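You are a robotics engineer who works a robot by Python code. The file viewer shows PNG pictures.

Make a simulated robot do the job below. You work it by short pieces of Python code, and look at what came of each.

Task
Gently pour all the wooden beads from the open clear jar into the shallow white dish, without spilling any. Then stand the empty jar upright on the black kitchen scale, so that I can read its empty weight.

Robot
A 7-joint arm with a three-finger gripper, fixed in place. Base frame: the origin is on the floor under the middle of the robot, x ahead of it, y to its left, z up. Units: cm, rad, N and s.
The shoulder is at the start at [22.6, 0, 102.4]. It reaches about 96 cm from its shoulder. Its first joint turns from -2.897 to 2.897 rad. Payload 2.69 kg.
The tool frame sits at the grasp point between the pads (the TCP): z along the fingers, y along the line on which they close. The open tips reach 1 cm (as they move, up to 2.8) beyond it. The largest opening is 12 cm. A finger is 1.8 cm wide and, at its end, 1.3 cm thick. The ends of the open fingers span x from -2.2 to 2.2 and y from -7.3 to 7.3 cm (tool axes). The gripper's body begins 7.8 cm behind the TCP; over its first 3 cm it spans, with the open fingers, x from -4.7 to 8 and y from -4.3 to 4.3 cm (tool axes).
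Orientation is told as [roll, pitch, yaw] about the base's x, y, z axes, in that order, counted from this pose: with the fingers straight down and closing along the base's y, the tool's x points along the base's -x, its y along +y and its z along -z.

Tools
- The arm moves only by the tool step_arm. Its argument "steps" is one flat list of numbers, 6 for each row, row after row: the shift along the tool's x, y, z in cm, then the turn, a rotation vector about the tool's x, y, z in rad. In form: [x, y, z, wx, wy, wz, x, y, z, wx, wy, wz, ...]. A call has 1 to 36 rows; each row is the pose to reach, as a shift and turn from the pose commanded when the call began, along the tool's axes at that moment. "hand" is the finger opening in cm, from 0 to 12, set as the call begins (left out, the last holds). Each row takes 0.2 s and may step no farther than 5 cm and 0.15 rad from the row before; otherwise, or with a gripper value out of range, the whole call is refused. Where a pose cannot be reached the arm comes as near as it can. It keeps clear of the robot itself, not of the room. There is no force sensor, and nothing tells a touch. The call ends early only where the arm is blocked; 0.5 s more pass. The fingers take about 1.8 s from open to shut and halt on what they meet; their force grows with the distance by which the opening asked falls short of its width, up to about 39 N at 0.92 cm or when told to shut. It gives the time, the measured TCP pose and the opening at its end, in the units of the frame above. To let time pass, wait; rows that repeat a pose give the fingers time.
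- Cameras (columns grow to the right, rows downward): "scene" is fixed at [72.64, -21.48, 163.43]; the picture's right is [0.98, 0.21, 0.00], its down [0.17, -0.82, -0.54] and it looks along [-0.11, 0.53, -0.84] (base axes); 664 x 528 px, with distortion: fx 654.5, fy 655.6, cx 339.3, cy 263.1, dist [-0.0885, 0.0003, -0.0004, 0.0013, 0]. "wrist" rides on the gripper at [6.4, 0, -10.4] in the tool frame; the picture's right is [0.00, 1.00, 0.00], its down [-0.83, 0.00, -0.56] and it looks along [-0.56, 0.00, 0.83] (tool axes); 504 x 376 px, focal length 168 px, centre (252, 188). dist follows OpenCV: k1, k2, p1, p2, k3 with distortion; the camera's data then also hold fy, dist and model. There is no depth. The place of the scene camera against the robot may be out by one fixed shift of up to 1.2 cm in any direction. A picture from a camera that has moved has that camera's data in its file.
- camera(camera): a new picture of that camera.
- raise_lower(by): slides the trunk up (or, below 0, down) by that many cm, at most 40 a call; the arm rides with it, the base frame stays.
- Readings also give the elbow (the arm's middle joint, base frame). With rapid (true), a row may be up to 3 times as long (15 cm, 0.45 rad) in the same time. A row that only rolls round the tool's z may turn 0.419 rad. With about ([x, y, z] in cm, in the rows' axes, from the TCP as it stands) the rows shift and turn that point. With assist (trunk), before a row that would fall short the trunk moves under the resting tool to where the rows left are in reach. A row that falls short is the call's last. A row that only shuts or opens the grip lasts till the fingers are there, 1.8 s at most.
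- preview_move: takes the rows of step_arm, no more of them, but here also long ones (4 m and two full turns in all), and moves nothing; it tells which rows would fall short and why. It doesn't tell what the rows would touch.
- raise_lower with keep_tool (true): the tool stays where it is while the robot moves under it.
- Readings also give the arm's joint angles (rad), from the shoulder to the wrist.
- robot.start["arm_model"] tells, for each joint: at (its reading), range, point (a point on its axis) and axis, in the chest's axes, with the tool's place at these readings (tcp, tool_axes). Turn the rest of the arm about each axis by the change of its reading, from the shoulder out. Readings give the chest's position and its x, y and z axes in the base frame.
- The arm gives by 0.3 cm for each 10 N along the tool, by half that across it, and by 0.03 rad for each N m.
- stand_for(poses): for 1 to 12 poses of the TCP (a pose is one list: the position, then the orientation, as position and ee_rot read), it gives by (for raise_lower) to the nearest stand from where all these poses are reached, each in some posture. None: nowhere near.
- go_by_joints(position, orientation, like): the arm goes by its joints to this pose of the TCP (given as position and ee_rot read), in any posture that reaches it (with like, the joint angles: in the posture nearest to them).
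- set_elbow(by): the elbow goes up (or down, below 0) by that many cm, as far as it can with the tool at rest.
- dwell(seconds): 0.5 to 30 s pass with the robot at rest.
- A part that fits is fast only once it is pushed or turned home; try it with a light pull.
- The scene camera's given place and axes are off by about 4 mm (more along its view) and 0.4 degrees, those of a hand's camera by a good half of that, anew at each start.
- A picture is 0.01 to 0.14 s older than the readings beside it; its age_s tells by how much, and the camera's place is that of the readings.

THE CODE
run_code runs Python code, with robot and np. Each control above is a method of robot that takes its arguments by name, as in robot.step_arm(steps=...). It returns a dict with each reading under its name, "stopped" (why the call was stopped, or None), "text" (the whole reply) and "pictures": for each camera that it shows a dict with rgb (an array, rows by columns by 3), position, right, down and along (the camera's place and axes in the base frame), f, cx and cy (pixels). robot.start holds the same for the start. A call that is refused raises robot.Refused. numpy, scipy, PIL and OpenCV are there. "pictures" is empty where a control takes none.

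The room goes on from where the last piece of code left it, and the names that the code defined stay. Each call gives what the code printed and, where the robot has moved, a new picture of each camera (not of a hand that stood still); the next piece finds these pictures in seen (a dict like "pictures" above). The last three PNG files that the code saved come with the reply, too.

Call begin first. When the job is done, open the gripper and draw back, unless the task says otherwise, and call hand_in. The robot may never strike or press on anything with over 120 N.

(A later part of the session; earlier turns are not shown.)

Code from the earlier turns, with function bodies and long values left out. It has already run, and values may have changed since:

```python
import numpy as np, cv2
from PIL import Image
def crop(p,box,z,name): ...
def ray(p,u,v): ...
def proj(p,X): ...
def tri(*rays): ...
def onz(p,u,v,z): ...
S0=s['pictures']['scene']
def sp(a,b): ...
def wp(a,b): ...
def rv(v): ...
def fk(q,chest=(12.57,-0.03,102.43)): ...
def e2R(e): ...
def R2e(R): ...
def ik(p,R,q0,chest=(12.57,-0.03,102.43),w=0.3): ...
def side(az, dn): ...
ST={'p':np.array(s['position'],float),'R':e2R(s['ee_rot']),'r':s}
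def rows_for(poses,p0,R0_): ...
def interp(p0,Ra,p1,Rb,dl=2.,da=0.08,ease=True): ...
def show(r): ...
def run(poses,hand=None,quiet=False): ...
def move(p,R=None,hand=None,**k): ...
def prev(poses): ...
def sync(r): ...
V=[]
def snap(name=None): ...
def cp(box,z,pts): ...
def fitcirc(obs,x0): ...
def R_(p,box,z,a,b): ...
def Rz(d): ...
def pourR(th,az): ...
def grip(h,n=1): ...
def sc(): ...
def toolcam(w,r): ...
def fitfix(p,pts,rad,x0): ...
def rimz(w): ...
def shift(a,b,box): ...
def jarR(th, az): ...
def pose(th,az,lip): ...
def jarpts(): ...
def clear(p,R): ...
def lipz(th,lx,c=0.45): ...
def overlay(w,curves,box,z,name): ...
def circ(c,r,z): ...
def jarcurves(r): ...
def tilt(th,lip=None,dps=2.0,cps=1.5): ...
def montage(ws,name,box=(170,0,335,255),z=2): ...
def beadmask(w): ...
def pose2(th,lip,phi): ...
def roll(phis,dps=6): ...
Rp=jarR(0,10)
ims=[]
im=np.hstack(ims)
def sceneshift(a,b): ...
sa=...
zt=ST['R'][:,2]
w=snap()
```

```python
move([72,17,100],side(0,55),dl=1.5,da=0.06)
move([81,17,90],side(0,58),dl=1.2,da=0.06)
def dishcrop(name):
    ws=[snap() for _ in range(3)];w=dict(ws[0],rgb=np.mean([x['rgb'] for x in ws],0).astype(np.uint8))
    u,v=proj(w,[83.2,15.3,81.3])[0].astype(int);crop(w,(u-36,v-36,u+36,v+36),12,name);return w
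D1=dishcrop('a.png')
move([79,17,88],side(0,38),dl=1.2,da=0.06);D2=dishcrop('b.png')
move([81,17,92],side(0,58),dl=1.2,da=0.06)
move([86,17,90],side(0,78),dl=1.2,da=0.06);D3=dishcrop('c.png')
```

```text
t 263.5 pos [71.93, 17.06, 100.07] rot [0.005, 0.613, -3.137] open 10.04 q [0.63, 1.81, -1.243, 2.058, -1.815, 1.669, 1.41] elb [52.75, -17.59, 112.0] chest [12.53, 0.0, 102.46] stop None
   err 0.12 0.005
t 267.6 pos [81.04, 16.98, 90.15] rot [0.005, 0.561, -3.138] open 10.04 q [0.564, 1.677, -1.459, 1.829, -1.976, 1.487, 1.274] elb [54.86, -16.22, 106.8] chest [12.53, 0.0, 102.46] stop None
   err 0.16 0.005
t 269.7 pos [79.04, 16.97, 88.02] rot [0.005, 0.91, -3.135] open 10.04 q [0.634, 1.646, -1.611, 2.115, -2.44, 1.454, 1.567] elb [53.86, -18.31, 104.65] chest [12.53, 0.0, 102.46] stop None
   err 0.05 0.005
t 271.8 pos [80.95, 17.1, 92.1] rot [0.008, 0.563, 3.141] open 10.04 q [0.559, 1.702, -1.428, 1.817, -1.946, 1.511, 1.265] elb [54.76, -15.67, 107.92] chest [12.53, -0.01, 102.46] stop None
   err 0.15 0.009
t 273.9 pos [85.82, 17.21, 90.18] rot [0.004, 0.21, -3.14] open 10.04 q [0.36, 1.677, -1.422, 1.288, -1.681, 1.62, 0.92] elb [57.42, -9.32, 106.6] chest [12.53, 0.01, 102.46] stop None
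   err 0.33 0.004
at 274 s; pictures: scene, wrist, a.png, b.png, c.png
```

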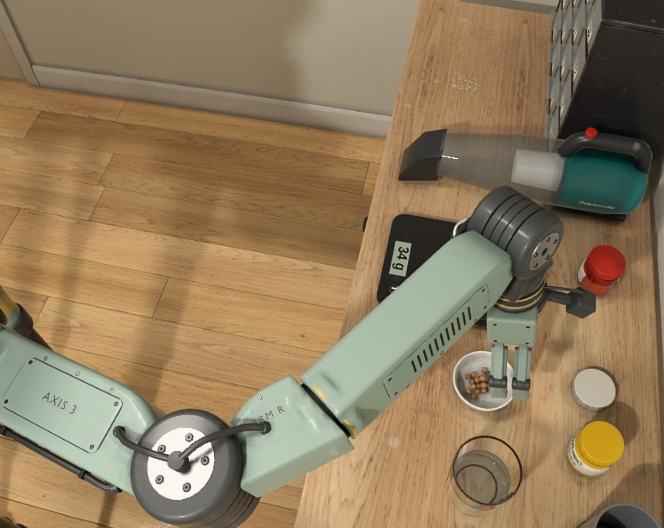

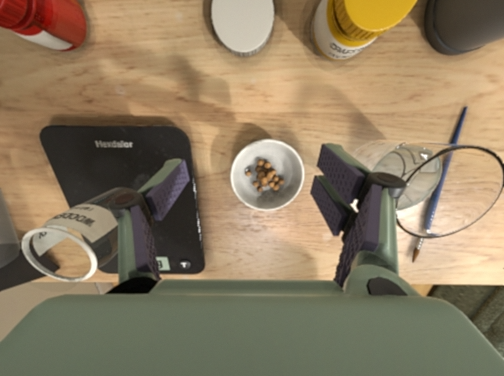

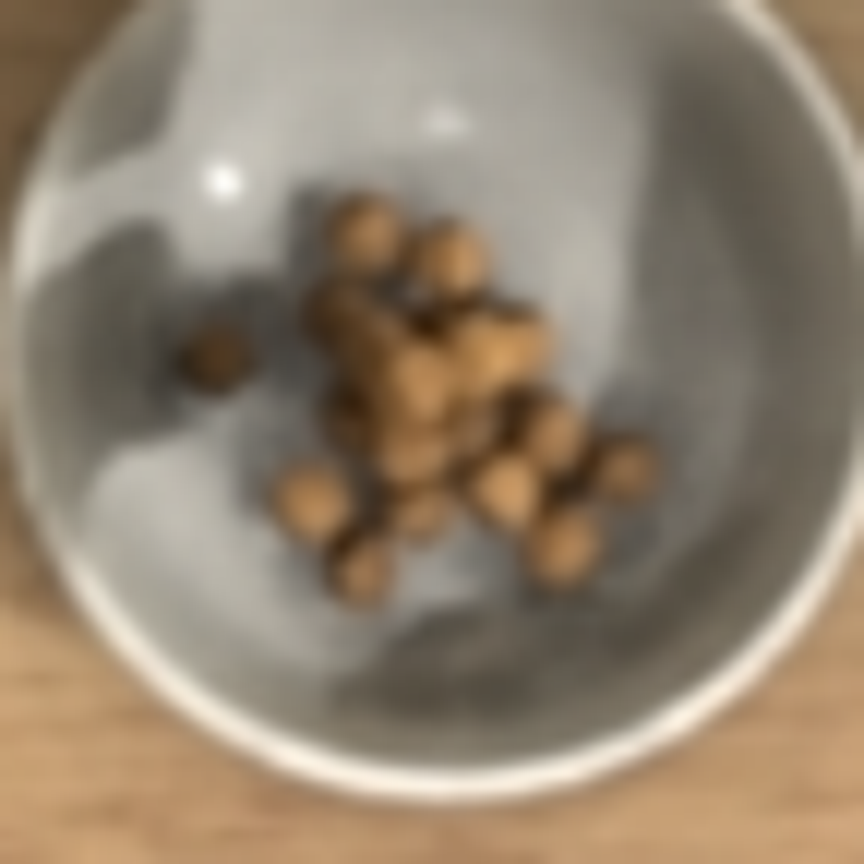

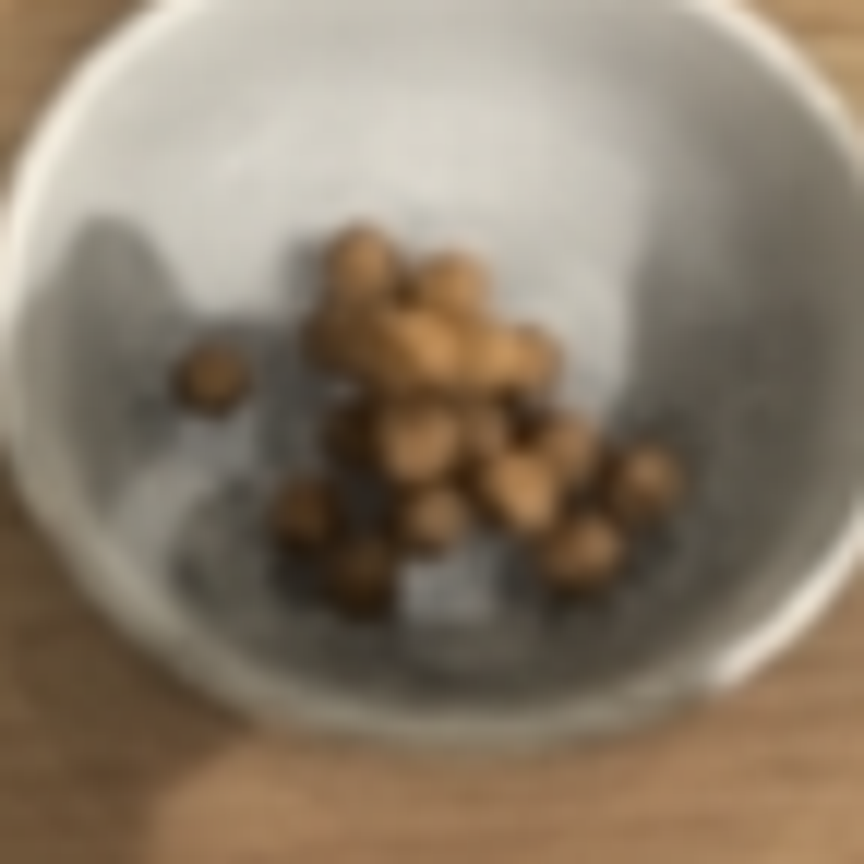

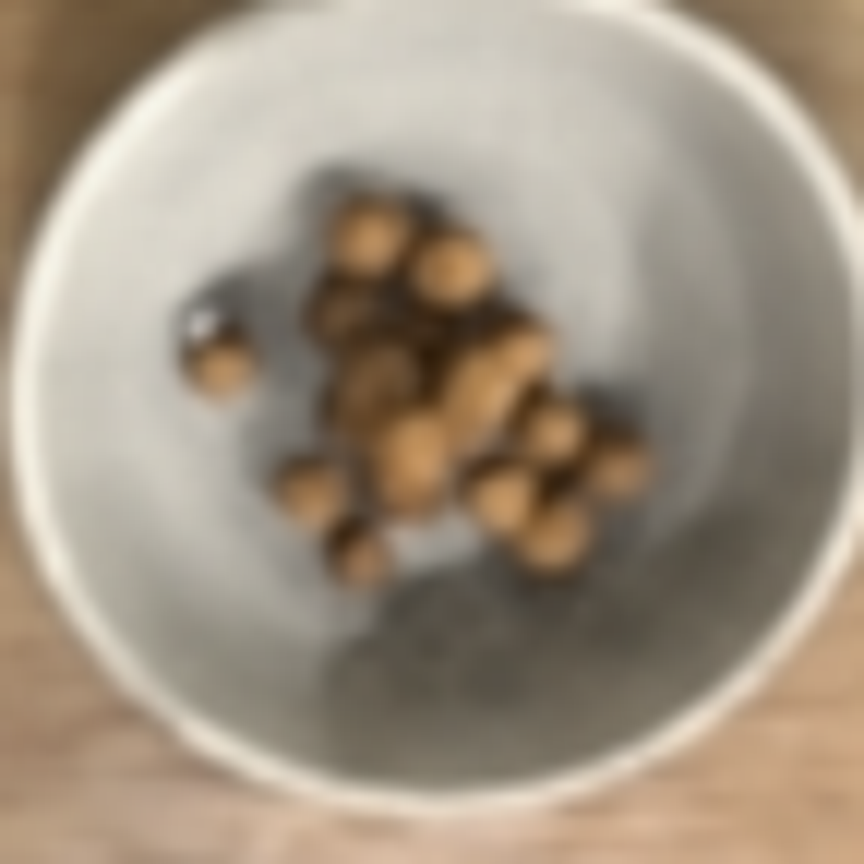

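```python
move([83,17,100],side(0,70),dl=1.5,da=0.06)
move([60,17,112],side(0,62),hand=12,dl=2,da=0.06)
robot.dwell(seconds=2)
S1=np.mean([sc()['rgb'].astype(float) for _ in range(3)],0)
A=cv2.GaussianBlur(S0['rgb'].astype(float),(0,0),1);B=cv2.GaussianBlur(S1,(0,0),1)
B*=np.median(A[200:,400:],(0,1))/np.median(B[200:,400:],(0,1))
d=np.clip(np.abs(A-B).max(2)*4,0,255).astype(np.uint8)
crop(dict(rgb=np.dstack([d]*3)),(290,100,664,528),2,'a.png')
crop(dict(rgb=S1.astype(np.uint8)),(290,180,664,528),3,'b.png')
crop(snap(),(130,20,380,220),5,'c.png')
```

```text
t 276.4 pos [82.95, 17.14, 100.12] rot [0.004, 0.351, -3.141] open 10.04 q [0.436, 1.817, -1.325, 1.452, -1.658, 1.665, 1.019] elb [55.46, -11.5, 112.26] chest [12.53, 0.0, 102.46] stop None
   err 0.19 0.004
t 280.8 pos [59.84, 17.06, 112.03] rot [0.007, 0.493, -3.141] open 11.99 q [0.641, 2.019, -0.915, 2.044, -1.36, 1.885, 1.513] elb [49.39, -16.7, 119.87] chest [12.59, 0.02, 102.46] stop None
   err 0.17 0.008
at 283 s; pictures: scene, wrist, a.png, b.png, c.png
```

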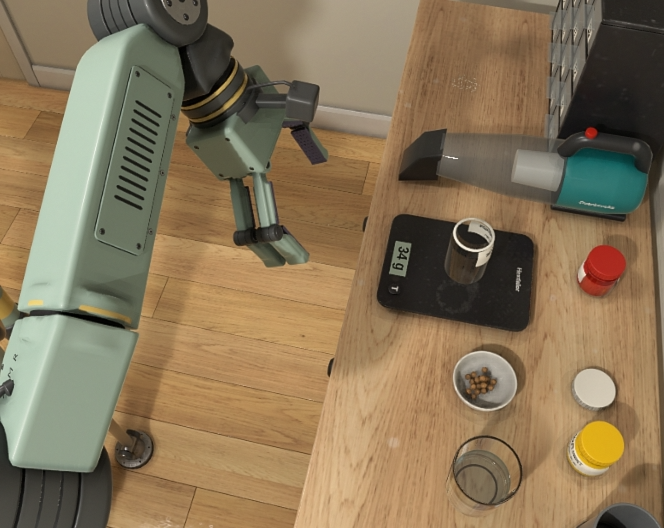

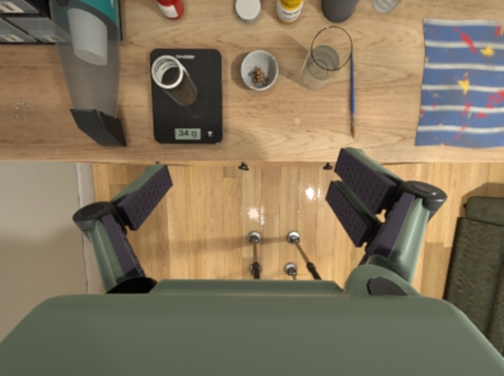

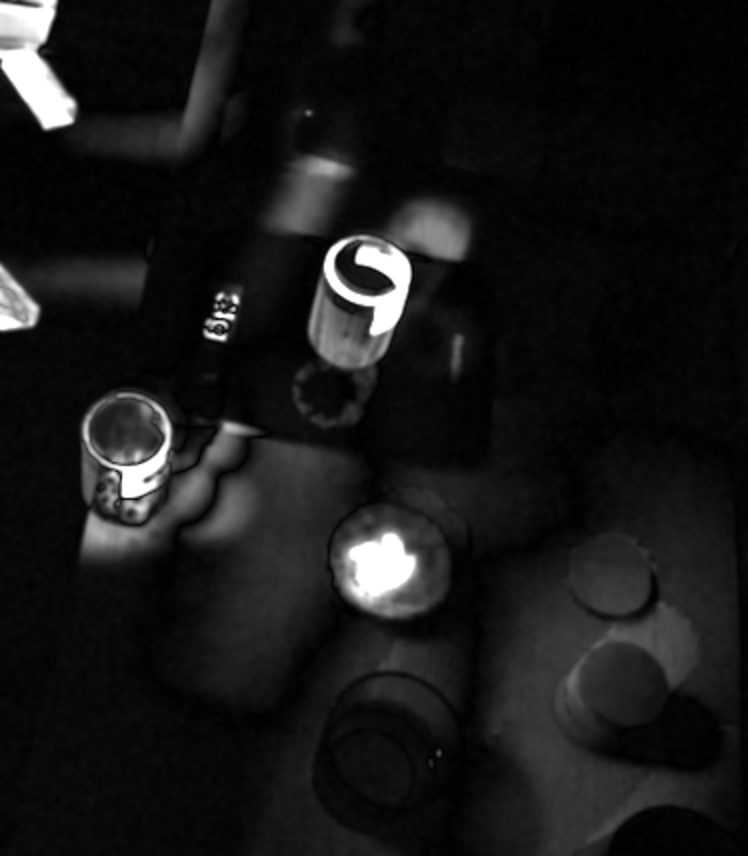

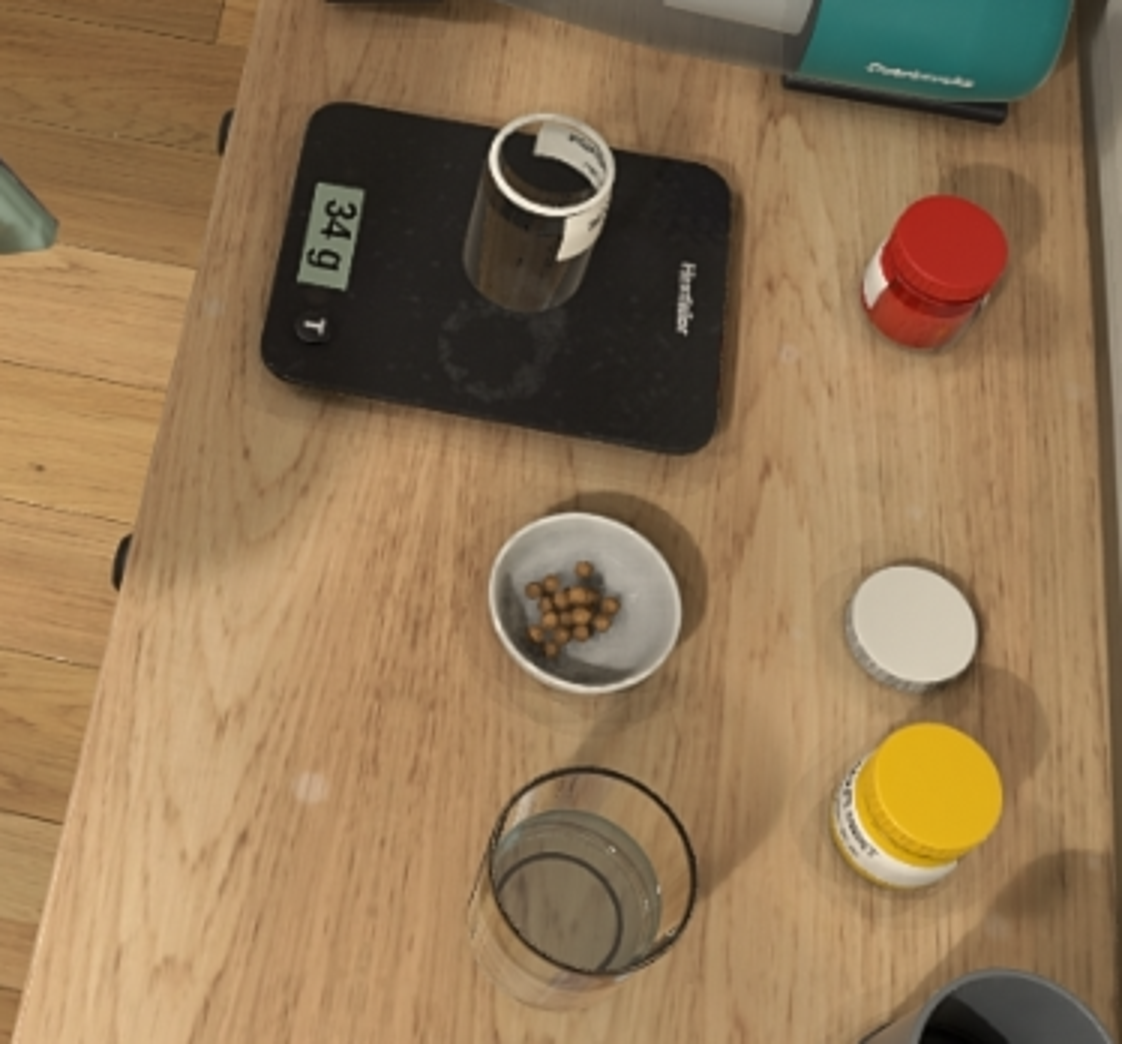

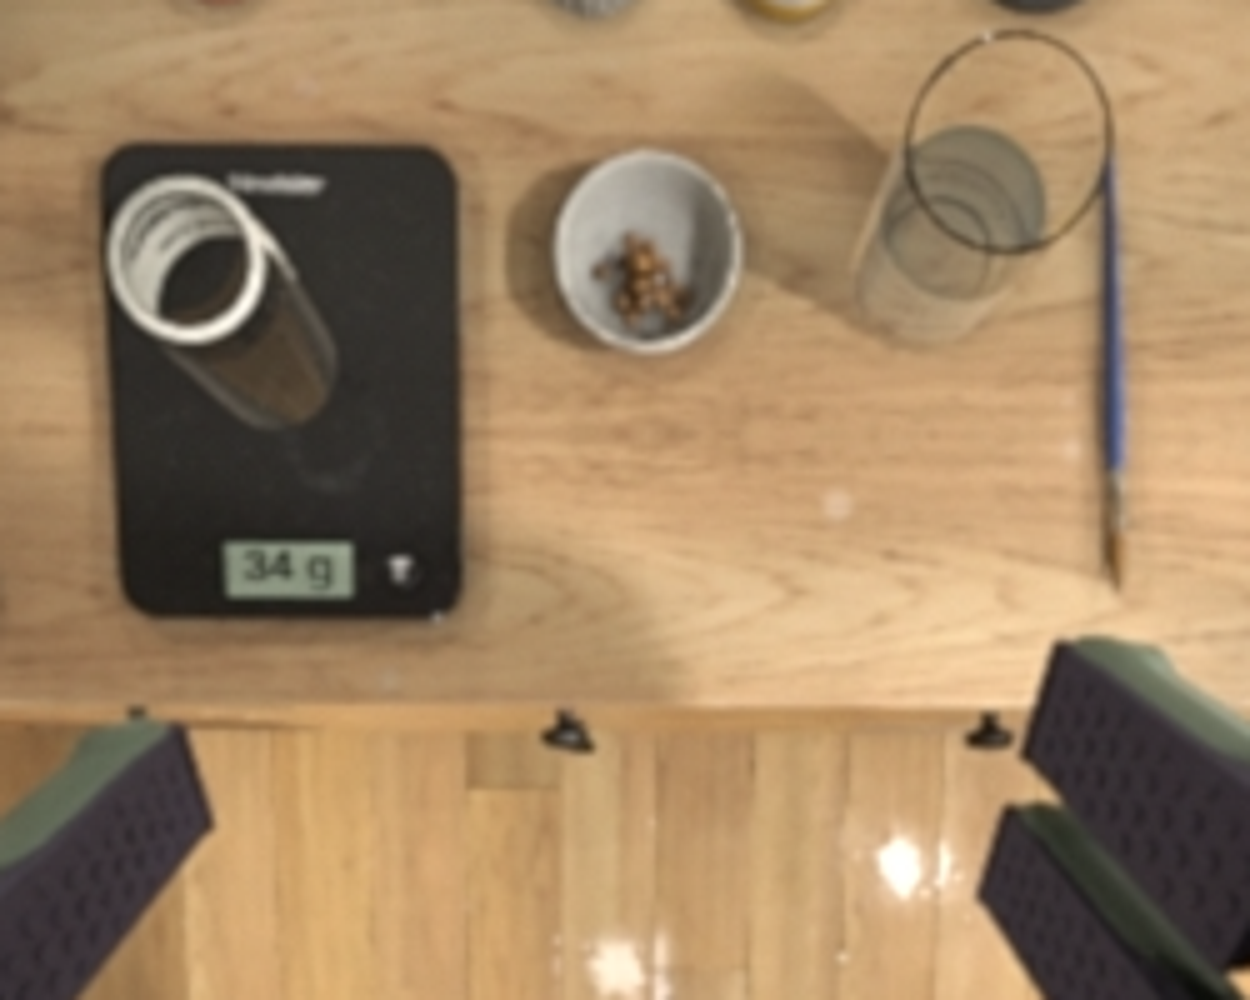

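Request:
hand_in()

```text
Handed in.
```

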